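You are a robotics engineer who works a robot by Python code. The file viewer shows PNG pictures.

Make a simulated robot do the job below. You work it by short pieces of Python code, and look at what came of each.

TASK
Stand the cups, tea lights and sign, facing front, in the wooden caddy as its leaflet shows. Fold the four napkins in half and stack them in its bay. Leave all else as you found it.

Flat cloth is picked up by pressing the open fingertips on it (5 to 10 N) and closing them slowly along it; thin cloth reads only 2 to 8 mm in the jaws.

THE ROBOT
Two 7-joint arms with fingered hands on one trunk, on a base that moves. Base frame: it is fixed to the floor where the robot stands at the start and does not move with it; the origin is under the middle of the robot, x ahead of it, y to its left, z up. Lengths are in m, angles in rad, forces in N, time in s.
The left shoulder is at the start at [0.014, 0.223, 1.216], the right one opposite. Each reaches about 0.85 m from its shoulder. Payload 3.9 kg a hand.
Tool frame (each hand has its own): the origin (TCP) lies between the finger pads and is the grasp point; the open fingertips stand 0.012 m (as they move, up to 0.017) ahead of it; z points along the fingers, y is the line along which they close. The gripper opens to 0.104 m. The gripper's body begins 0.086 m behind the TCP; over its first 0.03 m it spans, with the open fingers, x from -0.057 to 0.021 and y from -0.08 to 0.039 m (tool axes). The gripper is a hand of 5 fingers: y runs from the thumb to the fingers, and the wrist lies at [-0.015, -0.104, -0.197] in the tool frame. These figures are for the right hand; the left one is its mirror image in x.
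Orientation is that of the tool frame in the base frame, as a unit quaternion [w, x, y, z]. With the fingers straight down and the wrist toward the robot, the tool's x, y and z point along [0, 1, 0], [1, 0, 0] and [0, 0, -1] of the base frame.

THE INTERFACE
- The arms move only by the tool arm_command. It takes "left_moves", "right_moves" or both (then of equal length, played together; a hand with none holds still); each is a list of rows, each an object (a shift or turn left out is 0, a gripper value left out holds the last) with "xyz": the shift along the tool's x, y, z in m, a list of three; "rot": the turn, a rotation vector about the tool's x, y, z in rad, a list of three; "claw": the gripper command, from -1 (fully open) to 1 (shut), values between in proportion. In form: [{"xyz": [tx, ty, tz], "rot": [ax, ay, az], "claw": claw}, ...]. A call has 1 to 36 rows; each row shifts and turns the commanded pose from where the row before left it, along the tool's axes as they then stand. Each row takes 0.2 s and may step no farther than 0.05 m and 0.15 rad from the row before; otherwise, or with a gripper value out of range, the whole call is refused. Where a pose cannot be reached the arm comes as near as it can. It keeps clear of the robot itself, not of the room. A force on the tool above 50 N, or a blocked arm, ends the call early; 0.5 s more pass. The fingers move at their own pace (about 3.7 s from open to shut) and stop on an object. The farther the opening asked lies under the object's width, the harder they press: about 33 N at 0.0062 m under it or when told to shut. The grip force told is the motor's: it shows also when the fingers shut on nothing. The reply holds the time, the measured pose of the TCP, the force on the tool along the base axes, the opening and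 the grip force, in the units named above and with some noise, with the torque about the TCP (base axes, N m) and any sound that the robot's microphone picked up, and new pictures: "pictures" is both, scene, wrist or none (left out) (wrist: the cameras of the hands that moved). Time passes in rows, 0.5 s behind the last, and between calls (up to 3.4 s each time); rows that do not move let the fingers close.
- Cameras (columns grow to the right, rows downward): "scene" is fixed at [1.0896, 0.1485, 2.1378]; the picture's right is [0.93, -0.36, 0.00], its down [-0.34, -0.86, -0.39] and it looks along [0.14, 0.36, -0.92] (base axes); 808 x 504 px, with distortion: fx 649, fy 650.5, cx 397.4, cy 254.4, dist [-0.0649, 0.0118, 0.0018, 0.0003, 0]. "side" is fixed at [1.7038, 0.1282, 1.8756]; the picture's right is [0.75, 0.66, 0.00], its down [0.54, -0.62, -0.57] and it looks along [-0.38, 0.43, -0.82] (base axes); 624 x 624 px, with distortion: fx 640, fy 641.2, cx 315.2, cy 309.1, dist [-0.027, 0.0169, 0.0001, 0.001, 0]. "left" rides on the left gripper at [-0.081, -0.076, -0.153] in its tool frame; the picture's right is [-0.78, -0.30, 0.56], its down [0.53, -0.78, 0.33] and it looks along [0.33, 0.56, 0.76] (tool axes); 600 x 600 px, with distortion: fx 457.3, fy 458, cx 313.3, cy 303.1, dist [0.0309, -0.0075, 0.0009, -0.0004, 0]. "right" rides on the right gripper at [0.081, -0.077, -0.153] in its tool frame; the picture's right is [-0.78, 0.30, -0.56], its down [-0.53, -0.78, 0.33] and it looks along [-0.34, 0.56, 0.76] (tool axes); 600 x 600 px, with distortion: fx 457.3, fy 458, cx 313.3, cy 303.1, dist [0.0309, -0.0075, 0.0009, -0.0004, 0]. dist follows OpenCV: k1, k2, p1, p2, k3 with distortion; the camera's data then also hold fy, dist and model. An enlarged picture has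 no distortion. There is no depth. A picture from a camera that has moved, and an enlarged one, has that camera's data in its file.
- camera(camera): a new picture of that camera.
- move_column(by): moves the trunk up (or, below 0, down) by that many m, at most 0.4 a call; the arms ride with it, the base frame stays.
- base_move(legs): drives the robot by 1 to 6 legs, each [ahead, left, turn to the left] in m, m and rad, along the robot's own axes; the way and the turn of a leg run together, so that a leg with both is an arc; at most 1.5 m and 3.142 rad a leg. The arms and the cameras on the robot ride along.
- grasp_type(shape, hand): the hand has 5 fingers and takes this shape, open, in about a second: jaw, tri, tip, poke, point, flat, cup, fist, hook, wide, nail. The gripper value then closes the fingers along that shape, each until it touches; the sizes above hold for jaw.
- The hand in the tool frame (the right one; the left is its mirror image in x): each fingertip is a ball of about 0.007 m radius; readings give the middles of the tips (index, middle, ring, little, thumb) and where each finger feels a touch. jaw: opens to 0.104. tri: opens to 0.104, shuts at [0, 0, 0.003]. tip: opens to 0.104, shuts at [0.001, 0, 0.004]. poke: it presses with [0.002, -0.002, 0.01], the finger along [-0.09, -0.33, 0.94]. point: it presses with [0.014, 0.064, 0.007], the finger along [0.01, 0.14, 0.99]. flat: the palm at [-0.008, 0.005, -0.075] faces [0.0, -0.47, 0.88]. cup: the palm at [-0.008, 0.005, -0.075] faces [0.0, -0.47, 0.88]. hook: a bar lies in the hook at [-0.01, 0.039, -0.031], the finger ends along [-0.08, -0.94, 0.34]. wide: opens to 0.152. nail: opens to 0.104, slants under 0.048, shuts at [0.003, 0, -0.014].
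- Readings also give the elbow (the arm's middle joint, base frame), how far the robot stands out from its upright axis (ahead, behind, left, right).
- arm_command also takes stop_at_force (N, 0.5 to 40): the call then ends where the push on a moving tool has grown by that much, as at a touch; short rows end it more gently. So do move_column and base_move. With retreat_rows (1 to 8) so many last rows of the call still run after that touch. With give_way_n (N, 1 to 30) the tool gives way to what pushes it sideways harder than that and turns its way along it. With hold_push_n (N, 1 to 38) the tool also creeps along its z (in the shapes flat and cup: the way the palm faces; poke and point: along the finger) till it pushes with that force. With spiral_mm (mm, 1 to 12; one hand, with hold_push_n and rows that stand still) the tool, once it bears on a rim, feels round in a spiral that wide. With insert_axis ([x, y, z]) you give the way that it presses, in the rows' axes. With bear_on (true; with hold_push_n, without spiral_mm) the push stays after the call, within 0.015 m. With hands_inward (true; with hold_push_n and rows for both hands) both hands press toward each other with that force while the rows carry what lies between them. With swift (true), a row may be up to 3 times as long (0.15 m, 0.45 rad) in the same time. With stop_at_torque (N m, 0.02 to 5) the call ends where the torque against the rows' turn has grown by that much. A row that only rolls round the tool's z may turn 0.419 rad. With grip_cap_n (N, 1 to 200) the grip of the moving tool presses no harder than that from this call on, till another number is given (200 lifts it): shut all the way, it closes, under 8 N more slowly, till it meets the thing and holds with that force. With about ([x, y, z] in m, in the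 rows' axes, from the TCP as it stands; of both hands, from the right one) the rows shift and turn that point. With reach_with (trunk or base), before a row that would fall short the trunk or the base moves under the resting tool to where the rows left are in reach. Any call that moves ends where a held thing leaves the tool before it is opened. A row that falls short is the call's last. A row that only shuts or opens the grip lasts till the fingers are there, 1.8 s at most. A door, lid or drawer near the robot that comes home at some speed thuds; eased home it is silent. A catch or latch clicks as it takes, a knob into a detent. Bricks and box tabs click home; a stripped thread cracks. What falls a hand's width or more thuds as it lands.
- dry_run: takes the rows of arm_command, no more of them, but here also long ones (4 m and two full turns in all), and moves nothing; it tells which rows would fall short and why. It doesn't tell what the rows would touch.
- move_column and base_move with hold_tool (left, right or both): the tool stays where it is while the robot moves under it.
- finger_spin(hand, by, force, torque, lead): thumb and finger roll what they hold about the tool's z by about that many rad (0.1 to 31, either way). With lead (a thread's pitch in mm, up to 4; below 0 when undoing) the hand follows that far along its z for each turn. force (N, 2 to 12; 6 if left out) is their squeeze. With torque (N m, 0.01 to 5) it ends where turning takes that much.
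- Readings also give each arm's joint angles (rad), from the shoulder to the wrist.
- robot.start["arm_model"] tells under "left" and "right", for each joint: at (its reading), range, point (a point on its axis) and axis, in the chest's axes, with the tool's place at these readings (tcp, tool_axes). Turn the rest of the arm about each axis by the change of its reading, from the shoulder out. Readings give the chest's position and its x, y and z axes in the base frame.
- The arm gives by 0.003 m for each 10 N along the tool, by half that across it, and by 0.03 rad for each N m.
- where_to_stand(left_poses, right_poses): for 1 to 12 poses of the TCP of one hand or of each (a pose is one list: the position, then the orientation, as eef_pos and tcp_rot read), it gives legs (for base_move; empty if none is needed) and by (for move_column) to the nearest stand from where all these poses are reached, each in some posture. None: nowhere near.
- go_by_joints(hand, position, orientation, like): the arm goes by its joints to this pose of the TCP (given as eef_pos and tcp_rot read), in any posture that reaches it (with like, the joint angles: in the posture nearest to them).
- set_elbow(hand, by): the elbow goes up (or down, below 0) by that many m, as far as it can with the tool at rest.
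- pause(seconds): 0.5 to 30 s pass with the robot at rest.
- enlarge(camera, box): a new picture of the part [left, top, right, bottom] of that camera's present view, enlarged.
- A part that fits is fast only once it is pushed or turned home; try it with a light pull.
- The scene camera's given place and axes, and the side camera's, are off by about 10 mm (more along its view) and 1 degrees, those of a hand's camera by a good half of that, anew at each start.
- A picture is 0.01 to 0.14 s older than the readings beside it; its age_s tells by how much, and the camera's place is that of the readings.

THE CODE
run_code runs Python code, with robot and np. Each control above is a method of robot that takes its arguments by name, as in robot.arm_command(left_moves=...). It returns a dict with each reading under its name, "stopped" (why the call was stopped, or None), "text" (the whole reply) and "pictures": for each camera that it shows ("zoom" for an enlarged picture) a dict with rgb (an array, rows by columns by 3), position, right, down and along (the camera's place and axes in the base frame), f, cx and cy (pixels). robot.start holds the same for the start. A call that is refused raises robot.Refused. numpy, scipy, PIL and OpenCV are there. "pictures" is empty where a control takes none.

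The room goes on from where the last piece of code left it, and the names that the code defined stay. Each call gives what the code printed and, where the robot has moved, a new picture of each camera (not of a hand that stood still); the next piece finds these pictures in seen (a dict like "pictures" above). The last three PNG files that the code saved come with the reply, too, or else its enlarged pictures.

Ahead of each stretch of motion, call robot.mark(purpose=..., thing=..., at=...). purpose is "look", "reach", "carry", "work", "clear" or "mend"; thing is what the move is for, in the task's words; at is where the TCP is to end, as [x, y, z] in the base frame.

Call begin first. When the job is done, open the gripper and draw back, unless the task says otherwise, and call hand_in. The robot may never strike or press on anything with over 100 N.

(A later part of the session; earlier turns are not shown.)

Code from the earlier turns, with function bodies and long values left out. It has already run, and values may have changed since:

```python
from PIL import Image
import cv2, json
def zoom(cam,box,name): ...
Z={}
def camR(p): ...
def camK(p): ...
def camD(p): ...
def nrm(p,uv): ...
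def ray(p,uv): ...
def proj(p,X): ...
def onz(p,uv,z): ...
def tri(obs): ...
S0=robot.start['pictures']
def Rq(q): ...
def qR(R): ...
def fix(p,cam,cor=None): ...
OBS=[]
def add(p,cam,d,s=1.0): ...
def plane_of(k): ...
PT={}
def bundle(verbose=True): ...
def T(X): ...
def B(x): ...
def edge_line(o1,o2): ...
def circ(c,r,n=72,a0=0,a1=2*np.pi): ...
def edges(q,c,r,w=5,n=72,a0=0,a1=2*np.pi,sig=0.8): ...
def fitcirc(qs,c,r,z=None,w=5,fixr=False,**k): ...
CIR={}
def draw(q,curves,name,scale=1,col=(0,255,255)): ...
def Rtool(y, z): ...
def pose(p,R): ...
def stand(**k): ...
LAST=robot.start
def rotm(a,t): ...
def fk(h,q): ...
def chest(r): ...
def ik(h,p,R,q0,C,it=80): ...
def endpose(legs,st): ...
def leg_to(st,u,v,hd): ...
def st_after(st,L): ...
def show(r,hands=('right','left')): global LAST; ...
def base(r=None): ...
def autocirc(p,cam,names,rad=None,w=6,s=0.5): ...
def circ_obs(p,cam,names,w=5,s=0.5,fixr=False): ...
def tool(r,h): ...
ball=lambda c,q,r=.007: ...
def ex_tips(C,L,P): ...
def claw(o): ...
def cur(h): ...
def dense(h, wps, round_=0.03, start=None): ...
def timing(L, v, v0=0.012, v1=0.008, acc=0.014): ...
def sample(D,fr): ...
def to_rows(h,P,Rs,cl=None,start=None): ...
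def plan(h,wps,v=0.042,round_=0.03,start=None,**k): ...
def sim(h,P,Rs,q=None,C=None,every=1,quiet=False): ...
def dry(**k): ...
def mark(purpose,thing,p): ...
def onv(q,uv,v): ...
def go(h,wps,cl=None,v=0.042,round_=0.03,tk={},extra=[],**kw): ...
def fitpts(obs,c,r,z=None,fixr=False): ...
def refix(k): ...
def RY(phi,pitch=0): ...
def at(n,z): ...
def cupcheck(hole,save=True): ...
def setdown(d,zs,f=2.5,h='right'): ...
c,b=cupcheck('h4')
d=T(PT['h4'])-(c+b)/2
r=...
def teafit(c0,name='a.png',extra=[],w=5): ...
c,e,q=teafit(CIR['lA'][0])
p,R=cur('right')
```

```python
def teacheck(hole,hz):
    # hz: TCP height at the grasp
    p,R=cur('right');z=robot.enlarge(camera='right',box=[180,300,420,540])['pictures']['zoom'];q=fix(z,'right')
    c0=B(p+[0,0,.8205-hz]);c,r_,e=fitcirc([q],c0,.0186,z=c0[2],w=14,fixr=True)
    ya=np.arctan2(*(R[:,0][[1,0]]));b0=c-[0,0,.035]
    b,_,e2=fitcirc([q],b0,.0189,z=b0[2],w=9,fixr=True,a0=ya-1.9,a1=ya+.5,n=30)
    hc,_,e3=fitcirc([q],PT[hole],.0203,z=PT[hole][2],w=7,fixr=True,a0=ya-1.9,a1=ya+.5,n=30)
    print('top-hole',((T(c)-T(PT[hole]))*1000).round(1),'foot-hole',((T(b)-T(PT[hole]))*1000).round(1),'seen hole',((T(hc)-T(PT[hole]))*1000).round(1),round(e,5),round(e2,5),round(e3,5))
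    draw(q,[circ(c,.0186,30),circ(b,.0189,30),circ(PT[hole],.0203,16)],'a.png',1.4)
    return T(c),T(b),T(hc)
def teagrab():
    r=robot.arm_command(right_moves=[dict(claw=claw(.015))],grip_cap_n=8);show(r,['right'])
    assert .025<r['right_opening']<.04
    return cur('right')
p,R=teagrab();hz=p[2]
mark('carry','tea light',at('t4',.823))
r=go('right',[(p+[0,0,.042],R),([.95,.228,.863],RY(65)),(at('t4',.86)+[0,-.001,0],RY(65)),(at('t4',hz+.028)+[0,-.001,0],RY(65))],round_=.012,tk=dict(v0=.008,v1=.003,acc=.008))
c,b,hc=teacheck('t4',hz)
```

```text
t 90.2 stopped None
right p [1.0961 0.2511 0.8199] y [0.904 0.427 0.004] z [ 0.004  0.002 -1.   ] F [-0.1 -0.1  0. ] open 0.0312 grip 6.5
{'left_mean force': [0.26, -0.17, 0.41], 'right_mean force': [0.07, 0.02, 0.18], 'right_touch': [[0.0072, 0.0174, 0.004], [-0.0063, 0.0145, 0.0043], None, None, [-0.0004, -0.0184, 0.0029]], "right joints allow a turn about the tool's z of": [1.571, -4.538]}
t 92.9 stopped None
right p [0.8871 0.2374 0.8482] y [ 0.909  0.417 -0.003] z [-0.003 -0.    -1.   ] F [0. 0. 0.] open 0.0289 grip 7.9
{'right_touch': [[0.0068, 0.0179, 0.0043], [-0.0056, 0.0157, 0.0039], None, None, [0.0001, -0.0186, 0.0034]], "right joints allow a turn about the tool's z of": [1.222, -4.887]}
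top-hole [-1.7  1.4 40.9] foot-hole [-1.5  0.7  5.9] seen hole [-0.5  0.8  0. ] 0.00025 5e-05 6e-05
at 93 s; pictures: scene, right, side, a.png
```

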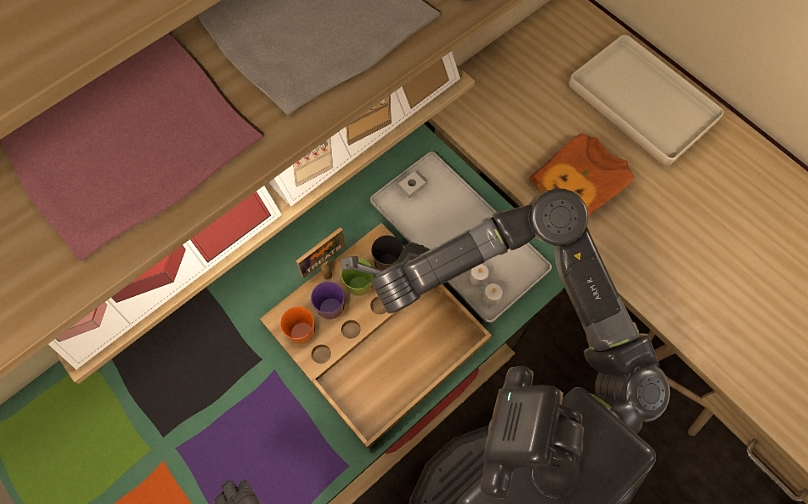

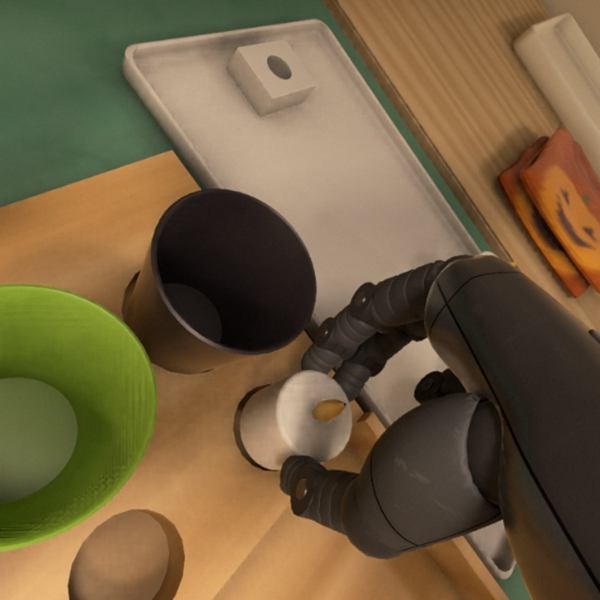

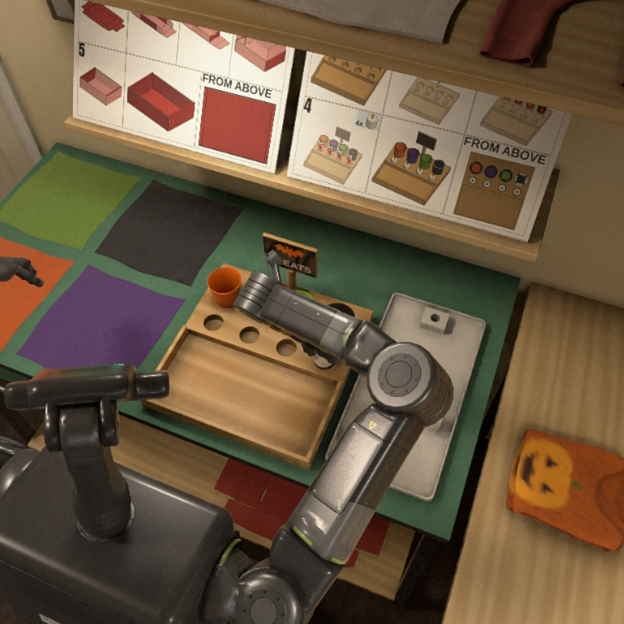

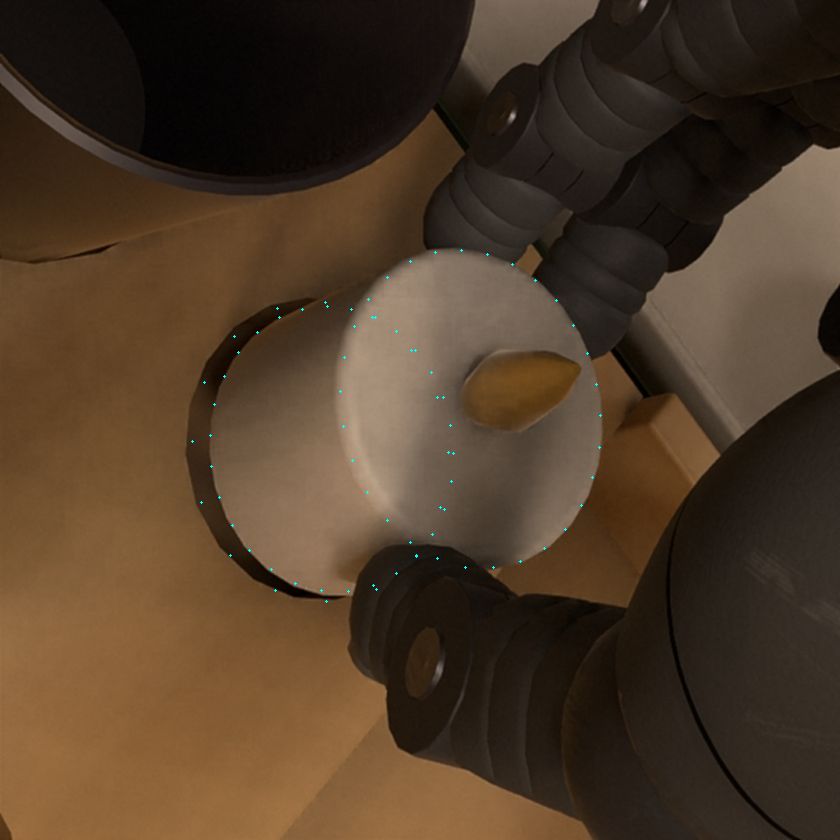

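```python
def teaset(b,hc,hz):
    d=hc-b;assert np.linalg.norm(d[:2])<.005
    p,R=cur('right');D=p[2]-(hz+.0005)
    r=setdown(d,[.001,.005,.010,.015,.020,D-.004,D-.002,D],2)
    p,R=cur('right');assert p[2]<hz+.005,p
    mark('clear','tea light',p+[0,0,.04])
    r=robot.arm_command(right_moves=[dict(claw=claw(.05))]);show(r,['right'])
def teanext(l):
    p,R=cur('right');mark('reach','tea light',at(l,.8195))
    tgt=at(l,.8195)+[-.001,.0005,0]
    r=go('right',[(p+[0,-.002,.035],R),(p+[.04,-.015,.045],R),(tgt+[0,0,.045],RY(65)),(tgt,RY(65))],[claw(.05)]*4+[claw(.056)]*40,round_=.012,tk=dict(v0=.008,v1=.004,acc=.008))
def teacarry(t):
    p,R=teagrab();hz=p[2]
    mark('carry','tea light',at(t,.823))
    r=go('right',[(p+[0,0,.048],R),(at(t,.868)+[.05,-.025,0],RY(65)),(at(t,.862)+[.0005,-.001,0],RY(65)),(at(t,hz+.028)+[.0005,-.001,0],RY(65))],round_=.012,tk=dict(v0=.008,v1=.003,acc=.008))
    print(r['right_joint angles'])
    return hz
teaset(b,hc,hz)
teanext('lB')
hz=teacarry('t3')
c,b,hc=teacheck('t3',hz)
```

```text
t 95.2 stopped stopped in row 8 (right hand): the force on the tool changed by as much as was asked; the commanded pose now lies on the row's line, as far along as the tool got
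right p [0.8875 0.2379 0.8228] y [ 0.908  0.419 -0.001] z [-0.001  0.001 -1.   ] F [ 0.3 -0.2  0.7] open 0.0289 grip 8.0
{'right_touch': [[0.0069, 0.0172, 0.0044], [-0.0057, 0.014, 0.0028], None, None, [-0.0007, -0.0191, 0.0032]], "right joints allow a turn about the tool's z of": [0.873, -4.887], 'stopped in row 8 (right hand)': "the force on the tool changed by as much as was asked; the commanded pose now lies on the row's line, as far along as the tool got"}
t 97.0 stopped None
right p [0.8874 0.238  0.8226] y [ 0.908  0.419 -0.003] z [-0.004  0.001 -1.   ] F [ 0.2 -0.2 -0.1] open 0.0494 grip 0.0
{'left_mean force': [0.24, -0.22, 0.47], 'right_mean force': [0.2, -0.07, 0.08], "right joints allow a turn about the tool's z of": [0.873, -4.887]}
t 99.9 stopped None
right p [1.1134 0.202  0.8192] y [ 0.906  0.423 -0.002] z [-0.001 -0.001 -1.   ] F [ 0.2  0.  -0.1] open 0.0551 grip 0.0
{"right joints allow a turn about the tool's z of": [1.396, -4.712]}
t 101.3 stopped None
right p [1.1133 0.2022 0.8195] y [ 0.906  0.423 -0.002] z [-0.001 -0.001 -1.   ] F [ 0.2 -0.1 -0.1] open 0.0293 grip 8.1
{'left_mean force': [0.26, 0.06, 0.52], 'right_mean force': [0.24, 0.05, 0.05], 'right_touch': [[0.0072, 0.0172, 0.0044], [-0.0062, 0.0159, 0.0049], None, None, [-0.0005, -0.0197, 0.0026]], "right joints allow a turn about the tool's z of": [1.396, -4.712]}
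t 105.2 stopped None
right p [0.8076 0.2365 0.8466] y [ 0.906  0.423 -0.002] z [-0.001 -0.001 -1.   ] F [ 0.1 -0.1 -0.3] open 0.0293 grip 8.2
{'right_touch': [[0.0078, 0.0169, 0.0039], [-0.006, 0.0161, 0.0043], None, None, [0.0006, -0.0175, 0.0029]], "right joints allow a turn about the tool's z of": [1.222, -4.887]}
[2.244, 0.054, -1.967, 1.511, 1.635, -1.759, 2.456]
top-hole [ 0.  -0.7 39.7] foot-hole [ 0.5 -1.   4.7] seen hole [-0.1  0.7  0. ] 0.00016 5e-05 6e-05
at 105 s; pictures: scene, right, side, a.png
```

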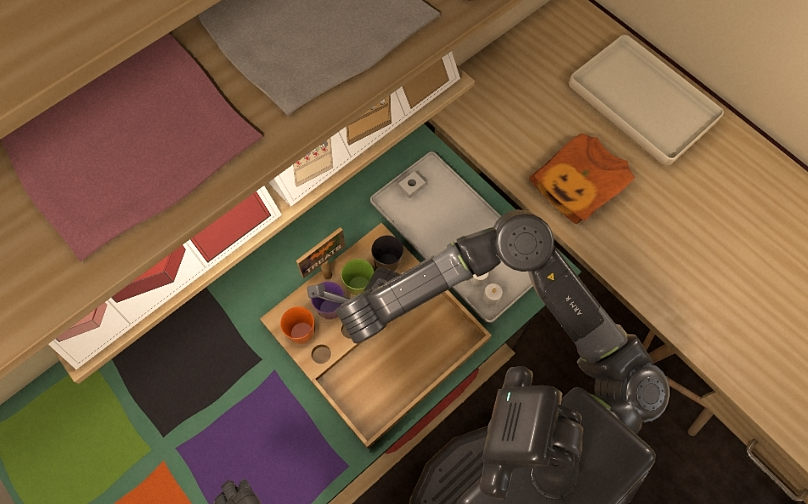

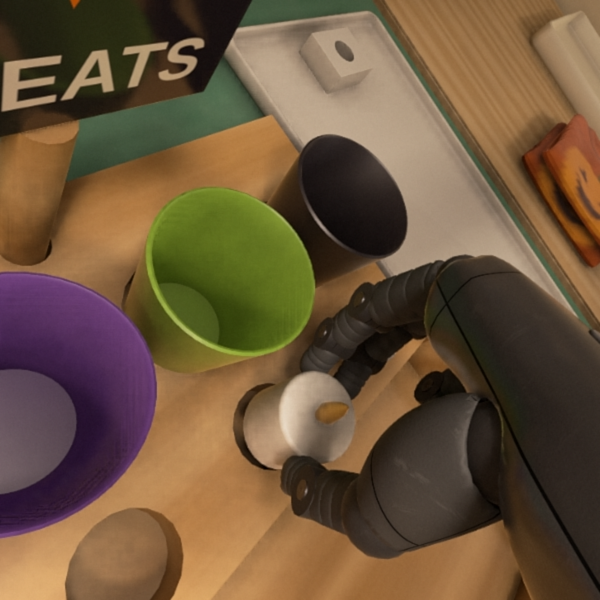

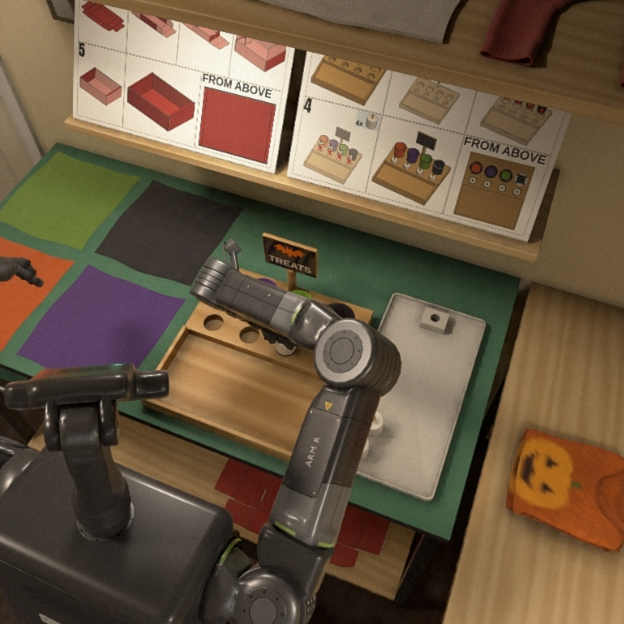

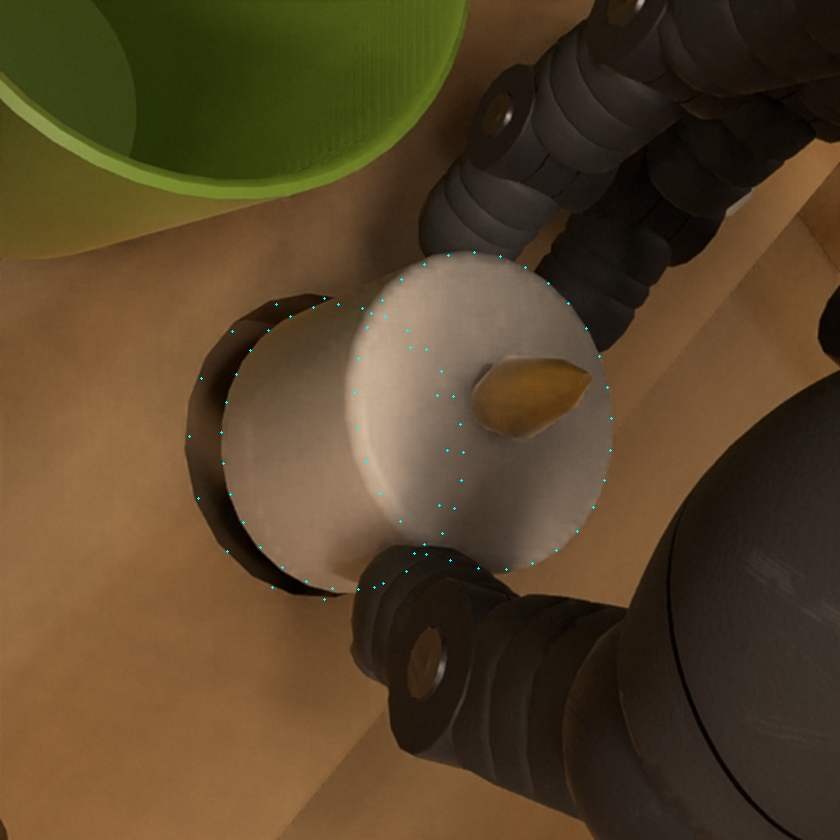

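```python
teaset(b,hc,hz)
teanext('lC')
hz=teacarry('t2')
c,b,hc=teacheck('t2',hz)
```

```text
t 107.7 stopped stopped in row 8 (right hand): the force on the tool changed by as much as was asked; the commanded pose now lies on the row's line, as far along as the tool got
right p [0.8074 0.2382 0.8218] y [ 0.906  0.423 -0.002] z [-0.001 -0.001 -1.   ] F [ 0.4 -0.1  0.7] open 0.0293 grip 7.5
{'right_touch': [[0.0063, 0.0171, 0.0041], [-0.0058, 0.0161, 0.0033], None, None, [0.0, -0.0195, 0.0031]], "right joints allow a turn about the tool's z of": [0.873, -4.887], 'stopped in row 8 (right hand)': "the force on the tool changed by as much as was asked; the commanded pose now lies on the row's line, as far along as the tool got"}
t 109.5 stopped None
right p [0.8073 0.2382 0.8216] y [ 0.906  0.423 -0.002] z [-0.001 -0.001 -1.   ] F [ 0.1 -0.1 -0.2] open 0.0494 grip 0.0
{'left_mean force': [-0.27, -0.08, 0.37], 'right_mean force': [0.19, -0.09, 0.08], "right joints allow a turn about the tool's z of": [0.873, -4.887]}
t 112.4 stopped None
right p [1.0162 0.1501 0.82  ] y [0.905 0.425 0.009] z [ 0.008  0.003 -1.   ] F [ 0.2 -0.2 -0.1] open 0.0547 grip 0.0
{"right joints allow a turn about the tool's z of": [0.698, -5.236]}
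t 113.7 stopped None
right p [1.0163 0.15   0.8201] y [0.906 0.423 0.009] z [ 0.008  0.003 -1.   ] F [-0.  -0.1 -0.3] open 0.0296 grip 7.8
{'left_mean force': [0.09, 0.07, 0.6], 'right_mean force': [0.12, -0.04, 0.11], 'right_touch': [[0.0066, 0.0183, 0.004], [-0.005, 0.017, 0.0041], None, None, [0.0014, -0.0177, 0.0031]], "right joints allow a turn about the tool's z of": [0.698, -5.236]}
t 116.9 stopped None
right p [0.7273 0.2366 0.8497] y [ 0.906  0.423 -0.001] z [-0.001  0.001 -1.   ] F [ 0.   0.  -0.3] open 0.0296 grip 8.0
{'right_touch': [[0.0067, 0.0181, 0.0039], [-0.0068, 0.0162, 0.0041], None, None, [0.0014, -0.0184, 0.0033]], "right joints allow a turn about the tool's z of": [0.524, -4.014]}
[2.091, -0.145, -1.768, 1.246, 1.496, -1.941, 2.424]
top-hole [-0.3  0.2 42.2] foot-hole [0.1 0.  7.2] seen hole [0.  0.7 0. ] 0.00024 8e-05 7e-05
at 117 s; pictures: scene, right, side, a.png
```

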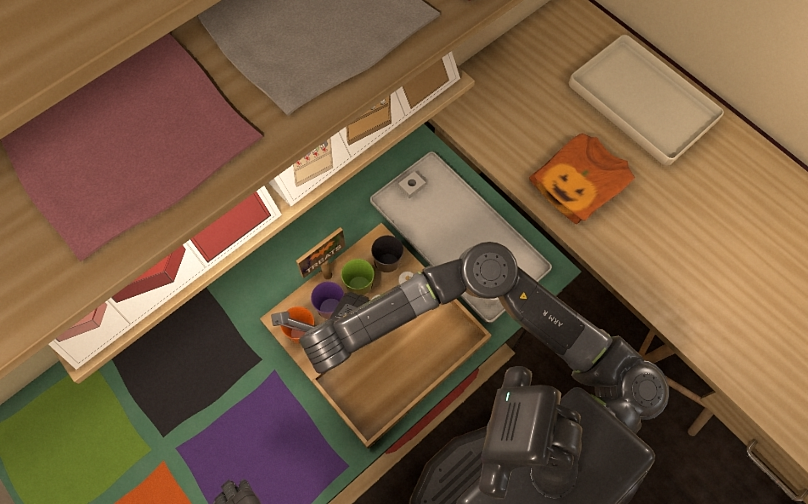

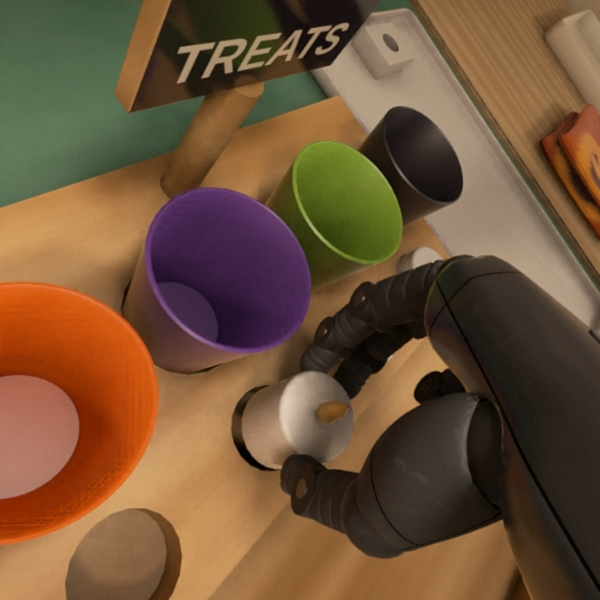

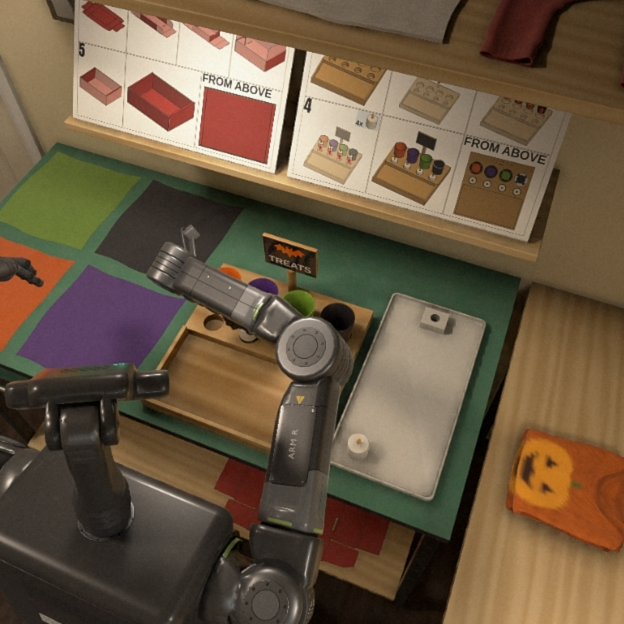

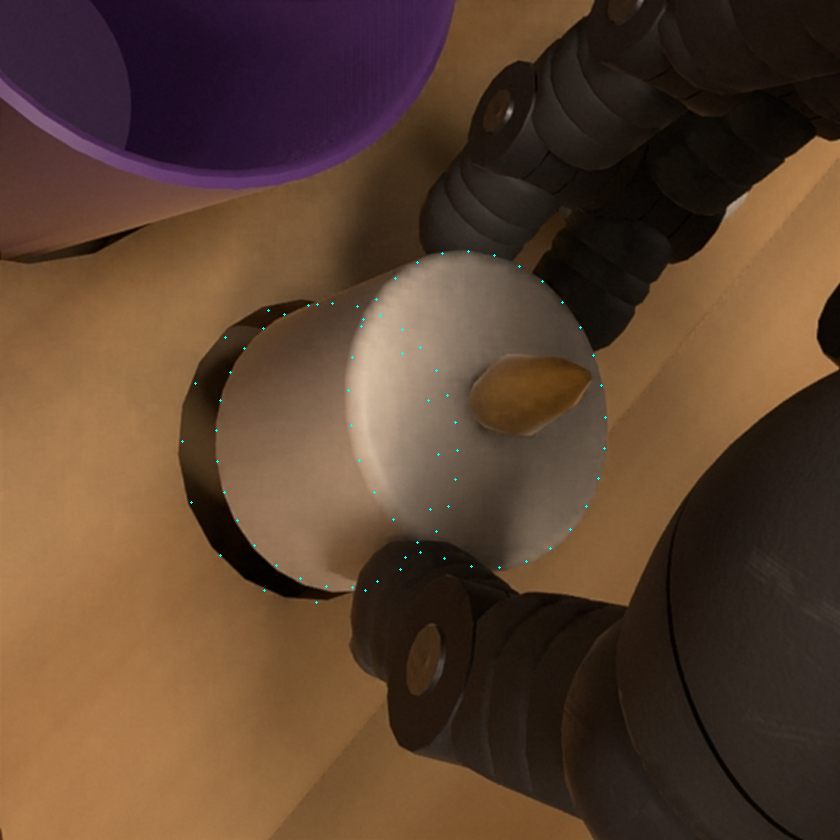

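```python
teaset(b,hc,hz)
teanext('lD')
p,R=teagrab();hz=p[2]
mark('carry','tea light',at('t1',.823))
r=go('right',[(p+[0,0,.035],R),(p+[-.02,.04,.05],R)],round_=.012,tk=dict(v0=.008,v1=.012,acc=.008))
r=robot.base_move(legs=[leg_to(LAST['robot x, y, heading'],0.597,-0.298,90)]);show(r);base()
r=go('right',[(at('t1',.866)+[.03,-.02,0],RY(65)),(at('t1',.862)+[.0005,-.001,0],RY(65)),(at('t1',hz+.028)+[.0005,-.001,0],RY(65))],round_=.012,tk=dict(v0=.012,v1=.003,acc=.008))
c,b,hc=teacheck('t1',hz)
```

```text
t 119.2 stopped stopped in row 8 (right hand): the force on the tool changed by as much as was asked; the commanded pose now lies on the row's line, as far along as the tool got
right p [0.7272 0.2377 0.8227] y [ 0.906  0.423 -0.001] z [-0.001  0.001 -1.   ] F [ 0.2 -0.6  1.2] open 0.0296 grip 8.1
{'right_touch': [[0.0074, 0.0172, 0.0044], [-0.0061, 0.0157, 0.0039], None, None, [0.0002, -0.0196, 0.0028]], "right joints allow a turn about the tool's z of": [0.698, -4.189], 'stopped in row 8 (right hand)': "the force on the tool changed by as much as was asked; the commanded pose now lies on the row's line, as far along as the tool got"}
t 120.9 stopped None
right p [0.7277 0.2374 0.8226] y [ 0.906  0.423 -0.001] z [-0.001  0.001 -1.   ] F [ 0.2 -0.4 -0.1] open 0.0498 grip 0.1
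{'left_mean force': [-0.08, 0.08, 0.7], 'right_mean force': [0.21, -0.22, 0.23], "right joints allow a turn about the tool's z of": [0.698, -4.189]}
t 124.3 stopped None
right p [1.0057 0.0983 0.8187] y [ 0.906  0.423 -0.001] z [-0.001  0.001 -1.   ] F [ 0.1 -0.1  0. ] open 0.0551 grip 0.0
{"right joints allow a turn about the tool's z of": [0.698, -0.349]}
t 125.6 stopped None
right p [1.0054 0.0983 0.8188] y [ 0.906  0.423 -0.001] z [-0.001  0.001 -1.   ] F [ 0.2 -0.2  0. ] open 0.0293 grip 8.1
{'left_mean force': [0.13, 0.01, 0.72], 'right_mean force': [0.15, 0.01, 0.24], 'right_touch': [[0.0067, 0.0184, 0.004], [-0.0062, 0.0166, 0.004], None, None, [0.0002, -0.0181, 0.0029]], "right joints allow a turn about the tool's z of": [0.698, -0.349]}
t 127.3 stopped None
right p [0.9856 0.1382 0.8691] y [ 0.906  0.423 -0.002] z [-0.001 -0.001 -1.   ] F [ 0.  -0.2 -0.4] open 0.0289 grip 8.1
{'right_touch': [[0.007, 0.0183, 0.0043], [-0.0059, 0.0165, 0.0043], None, None, [0.0002, -0.0178, 0.0033]], "right joints allow a turn about the tool's z of": [1.047, -5.236]}
t 129.5 stopped None
right p [0.8086 0.1378 0.869 ] y [ 0.906  0.423 -0.001] z [-0.001  0.001 -1.   ] F [ 0.1 -0.  -0.1] open 0.0289 grip 7.7
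left p [0.2127 0.0452 0.9846] y [ 0.002  1.    -0.002] z [ 0.002 -0.002 -1.   ] F [ 0.3 -0.2  0.5] open 0.1037 grip 0.0
{'right_touch': [[0.0073, 0.018, 0.0045], [-0.0058, 0.0173, 0.0038], None, None, [0.0009, -0.0172, 0.003]]}
base [ 0.5976 -0.297 ] 90.00543354131216 chest [ 0.5955 -0.2578  1.0067] [[0.002, 0.97, -0.242], [-1.0, 0.002, -0.001], [-0.0, 0.242, 0.97]] [0.48, 0.44, 0.62, 0.48] [-0.129, 0.262]
t 131.9 stopped None
right p [0.6472 0.2366 0.8467] y [ 0.906  0.423 -0.001] z [-0.001  0.001 -1.   ] F [ 0.1 -0.1 -0.2] open 0.0308 grip 7.9
{'right_touch': [[0.0066, 0.0186, 0.0043], [-0.0059, 0.0174, 0.0044], None, None, [0.0007, -0.0182, 0.0034]], "right joints allow a turn about the tool's z of": [1.222, -4.887]}
top-hole [ 0.5  0.1 40.4] foot-hole [ 0.6 -0.3  5.4] seen hole [-0.2  0.6  0. ] 0.00028 4e-05 7e-05
at 132 s; pictures: scene, right, left, side, a.png
```

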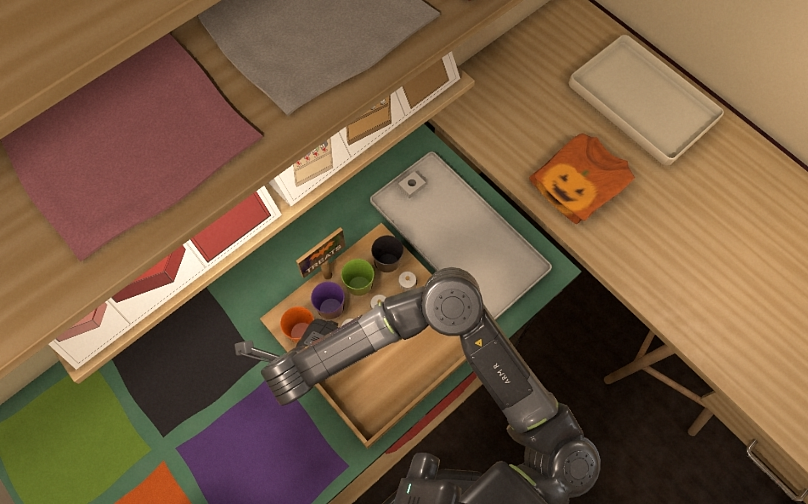

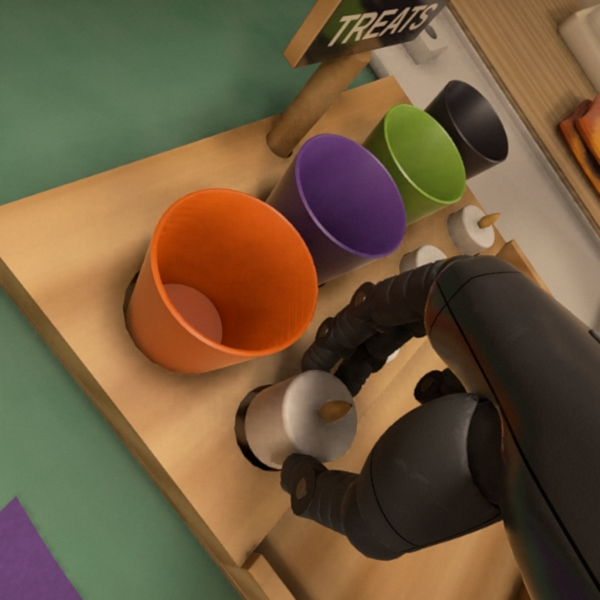

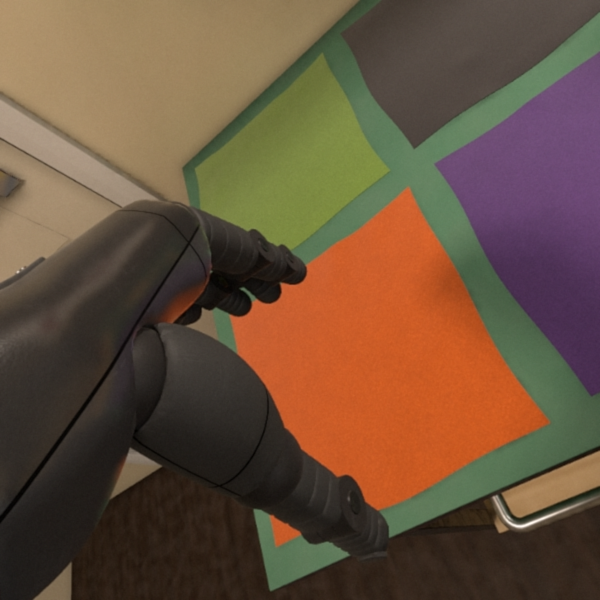

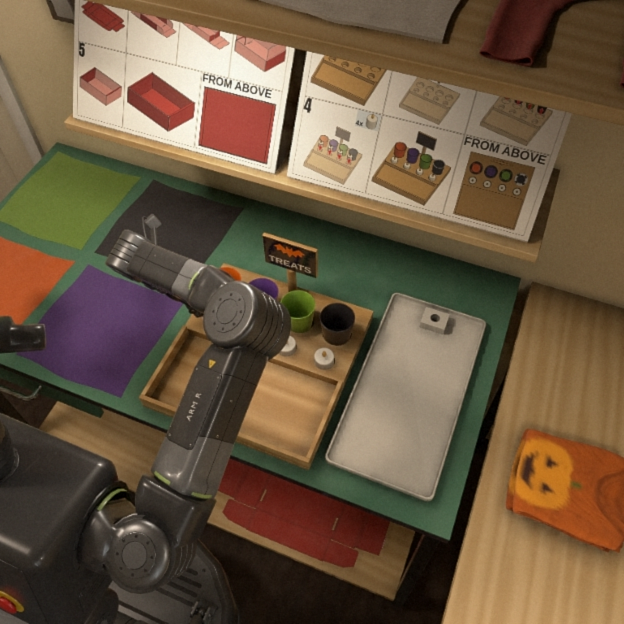

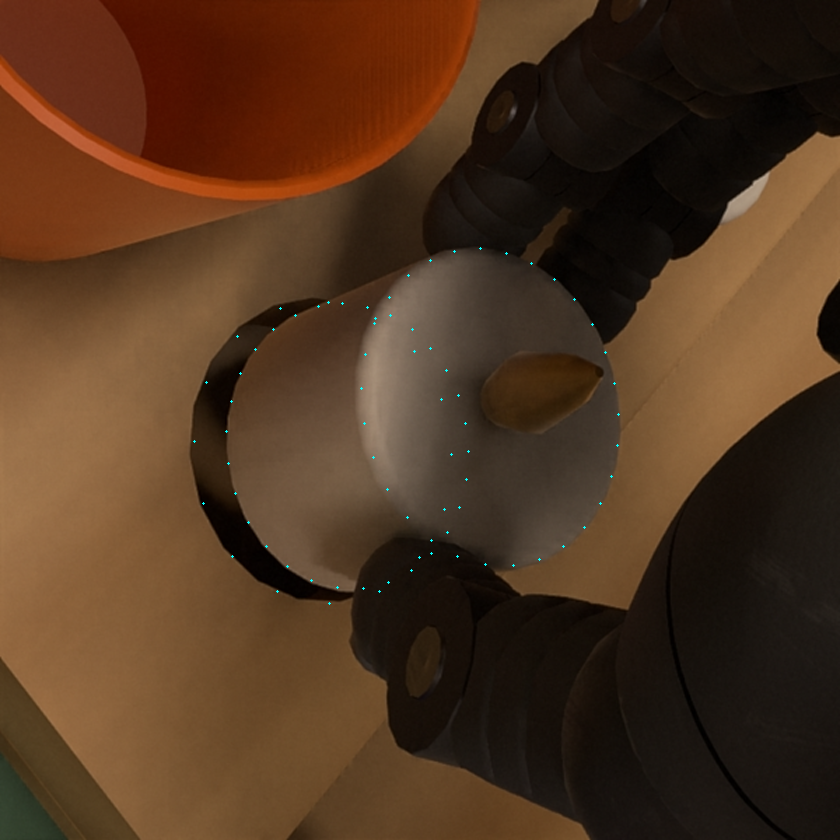

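```python
S6=dict(seen)
teaset(b,hc,hz)
add(S6['left'],'left',dict(greenBR=(323,52),greenFR=(390,170),blackFL=(413,149),blackBL=(341,34),purpleBL=(435,163),orangeBR=(409,186),orangeFR=(550,422),orangeFL=(275,547),tableFL=(271,591),purpleFL=(591,396),greenBL=(195,168),tableBL=(182,168)))
add(Z['sd_caddy'],'side',dict(bayBL=(143,249),bayFR=(425,544)),1.5)
OBS[:]=[o for o in OBS if not o[2].startswith('bay')]
bundle()
for n in sorted(PT):
    if plane_of(n) in('nap','tab','wall'): print(n,T(PT[n]))
q=refix('sd_caddy')
print('floor BL',T(onz(q,(143,249),.788)),'wall top inner FL',T(onz(q,(36,396),.813)),'FR',T(onz(q,(424,544),.813)),'BR',T(onz(q,(499,362),.813)),'BL',T(onz(q,(141,235),.813)),'floor FL',T(onz(q,(52,399),.788)))
q=refix('sc_caddy')
print([T(onz(q,uv,.813)).round(3) for uv in [(285,341),(389,465),(630,252),(524,143)]])
Z['ln']=zoom('left',[180,0,600,420],'a.png')
```

```text
t 134.3 stopped stopped in row 8 (right hand): the force on the tool changed by as much as was asked; the commanded pose now lies on the row's line, as far along as the tool got
right p [0.6472 0.238  0.8211] y [ 0.906  0.423 -0.001] z [-0.001  0.001 -1.   ] F [0.3 0.1 1.1] open 0.0312 grip 7.8
{'right_touch': [[0.0065, 0.0181, 0.004], [-0.0063, 0.0166, 0.0044], None, None, [0.001, -0.0184, 0.0029]], "right joints allow a turn about the tool's z of": [0.873, -4.887], 'stopped in row 8 (right hand)': "the force on the tool changed by as much as was asked; the commanded pose now lies on the row's line, as far along as the tool got"}
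t 135.9 stopped None
right p [0.6472 0.238  0.8208] y [ 0.906  0.423 -0.001] z [-0.001  0.001 -1.   ] F [ 0.1 -0.  -0.1] open 0.0502 grip 0.1
{'left_mean force': [0.18, -0.13, 0.55], 'right_mean force': [0.15, 0.09, 0.31], "right joints allow a turn about the tool's z of": [0.873, -4.887]}
rms 0.5210633395202487
{'scene': array([-0.0079, -0.0089, -0.0086, -0.0017,  0.0039,  0.0202]), 'side': array([-0.003 ,  0.0031, -0.0036,  0.0031, -0.0023, -0.004 ]), 'left': array([-0.007 ,  0.0125,  0.0063,  0.0017,  0.004 , -0.0056]), 'right': array([-0.0006,  0.0015, -0.0004, -0.003 , -0.0129, -0.0078])} {'nap': np.float64(0.7810357819704753), 'tab': np.float64(0.7793984191000535), 'cad': np.float64(0.8078191092468673), 'wall': np.float64(0.8131046307295542), 'ledge': np.float64(1.0886391172382874)}
blackBL [0.3071 0.5697 0.7813]
blackBR [0.556  0.5647 0.7823]
blackFL [0.2995 0.3199 0.7805]
blackFR [0.549  0.317  0.7808]
cad_FL [0.5987 0.0332 0.8131]
cad_FR [0.9389 0.0339 0.8131]
greenBL [0.0269 0.5702 0.7811]
greenBR [0.2749 0.5663 0.7814]
greenFL [0.0188 0.3187 0.781 ]
greenFR [0.2684 0.3157 0.781 ]
orangeBL [0.025  0.2852 0.781 ]
orangeBR [0.2755 0.282  0.7809]
orangeFL [0.0207 0.0333 0.783 ]
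orangeFR [0.2695 0.03   0.7809]
purpleBL [0.3069 0.286  0.78  ]
purpleBR [0.5558 0.2831 0.7803]
purpleFL [0.3008 0.0342 0.7808]
purpleFR [0.55   0.0317 0.7798]
tableBL [0.0019 0.5992 0.7794]
tableBR [1.1997 0.6029 0.7794]
tableFL [0.0032 0.0048 0.7794]
tableFR [1.2024 0.0083 0.7794]
floor BL [0.6062 0.2044 0.788 ] wall top inner FL [0.6054 0.0408 0.813 ] FR [0.9315 0.0419 0.813 ] BR [0.9289 0.2029 0.813 ] BL [0.6095 0.2034 0.813 ] floor FL [0.6068 0.0523 0.788 ]
[array([0.607, 0.202, 0.813]), array([0.607, 0.041, 0.813]), array([0.932, 0.04 , 0.813]), array([0.931, 0.201, 0.813])]
at 136 s; pictures: scene, right, side, a.png
```

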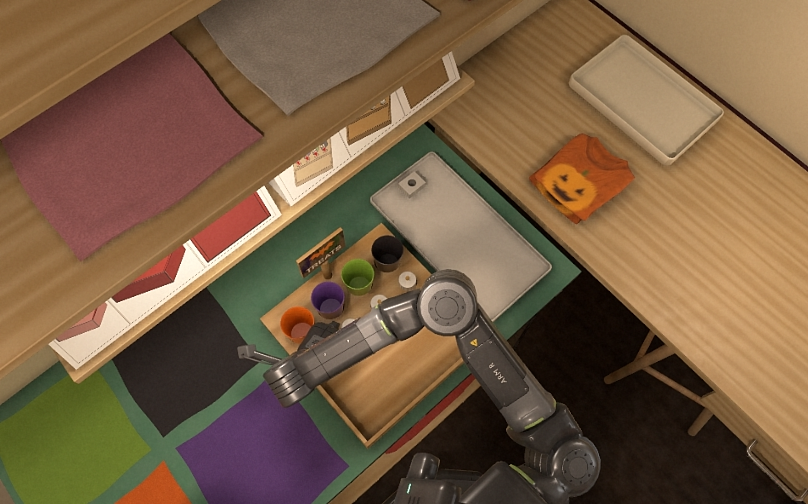

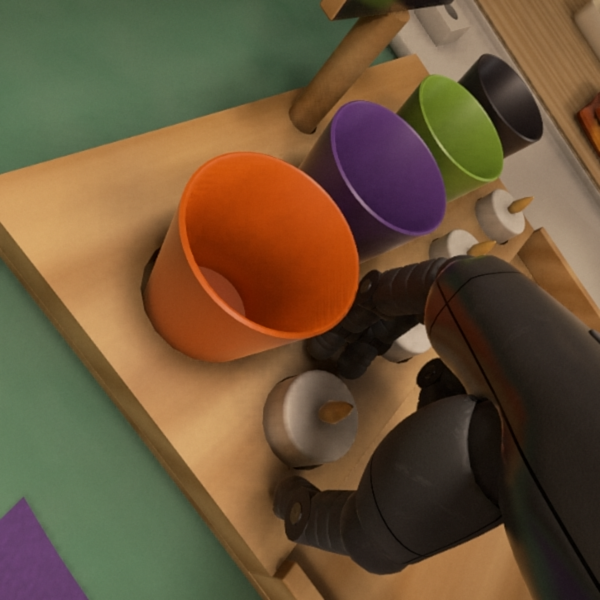

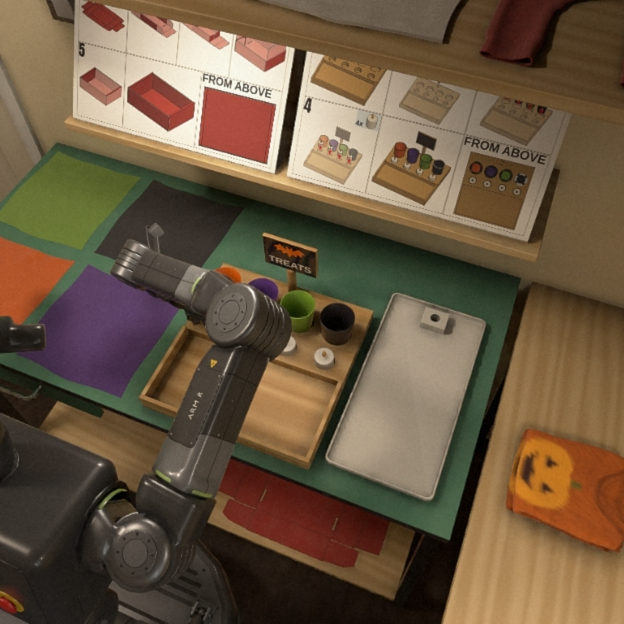

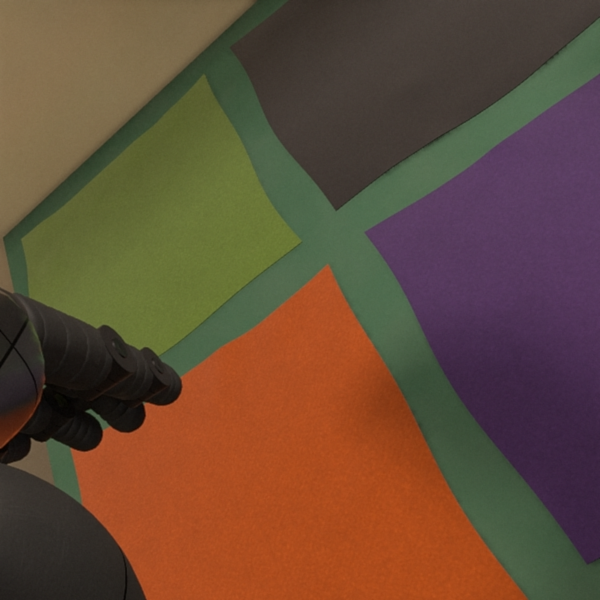

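```python
def ortho(q,u0,u1,v0,v1,z,s=1500):
    us=np.arange(u0,u1,1/s);vs=np.arange(v1,v0,-1/s);UU,VV=np.meshgrid(us,vs)
    X=B(np.c_[UU.ravel(),VV.ravel(),np.full(UU.size,z)])
    c=(X-q['position'])@camR(q).T;x=c[:,0]/c[:,2];y=c[:,1]/c[:,2];r2=x*x+y*y;k1,k2,p1,p2,k3=camD(q);f=1+k1*r2+k2*r2*r2
    xd=x*f+2*p1*x*y+p2*(r2+2*x*x);yd=y*f+p1*(r2+2*y*y)+2*p2*x*y;K=camK(q)
    mx=(K[0,0]*xd+K[0,2]);my=(K[1,1]*yd+K[1,2]);mx[(c[:,2]<0.01)|(r2>2)]=-9
    return cv2.remap(np.ascontiguousarray(q['rgb']),mx.reshape(UU.shape).astype('f4'),my.reshape(UU.shape).astype('f4'),cv2.INTER_LINEAR)
def grid(im,u0,v1,s=1500,step=.05):
    im=im.copy();H,W=im.shape[:2]
    for u in np.arange(np.ceil(u0/step)*step,u0+W/s,step):
        x=int(round((u-u0)*s));cv2.putText(im,'%.2f'%u,(x-14,11),0,.38,(255,255,0),1)
        for v in np.arange(np.floor(v1/step)*step,v1-H/s,-step):
            y=int(round((v1-v)*s));cv2.drawMarker(im,(x,y),(0,255,255),cv2.MARKER_CROSS,7,1)
    for v in np.arange(np.floor(v1/step)*step,v1-H/s,-step): cv2.putText(im,'%.2f'%v,(1,int(round((v1-v)*s))+4),0,.38,(255,255,0),1)
    return im
Image.fromarray(grid(ortho(refix('sd_nap'),0,.62,0,.61,.781),0,.61)).save('a.png')
Image.fromarray(grid(ortho(fix(S6['left'],'left'),0,.62,0,.61,.781),0,.61)).save('b.png')
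Image.fromarray(grid(ortho(fix(S0['left'],'left'),0,.62,0,.61,.781),0,.61)).save('c.png')
```

```text
at 136 s; pictures: a.png, b.png, c.png
```

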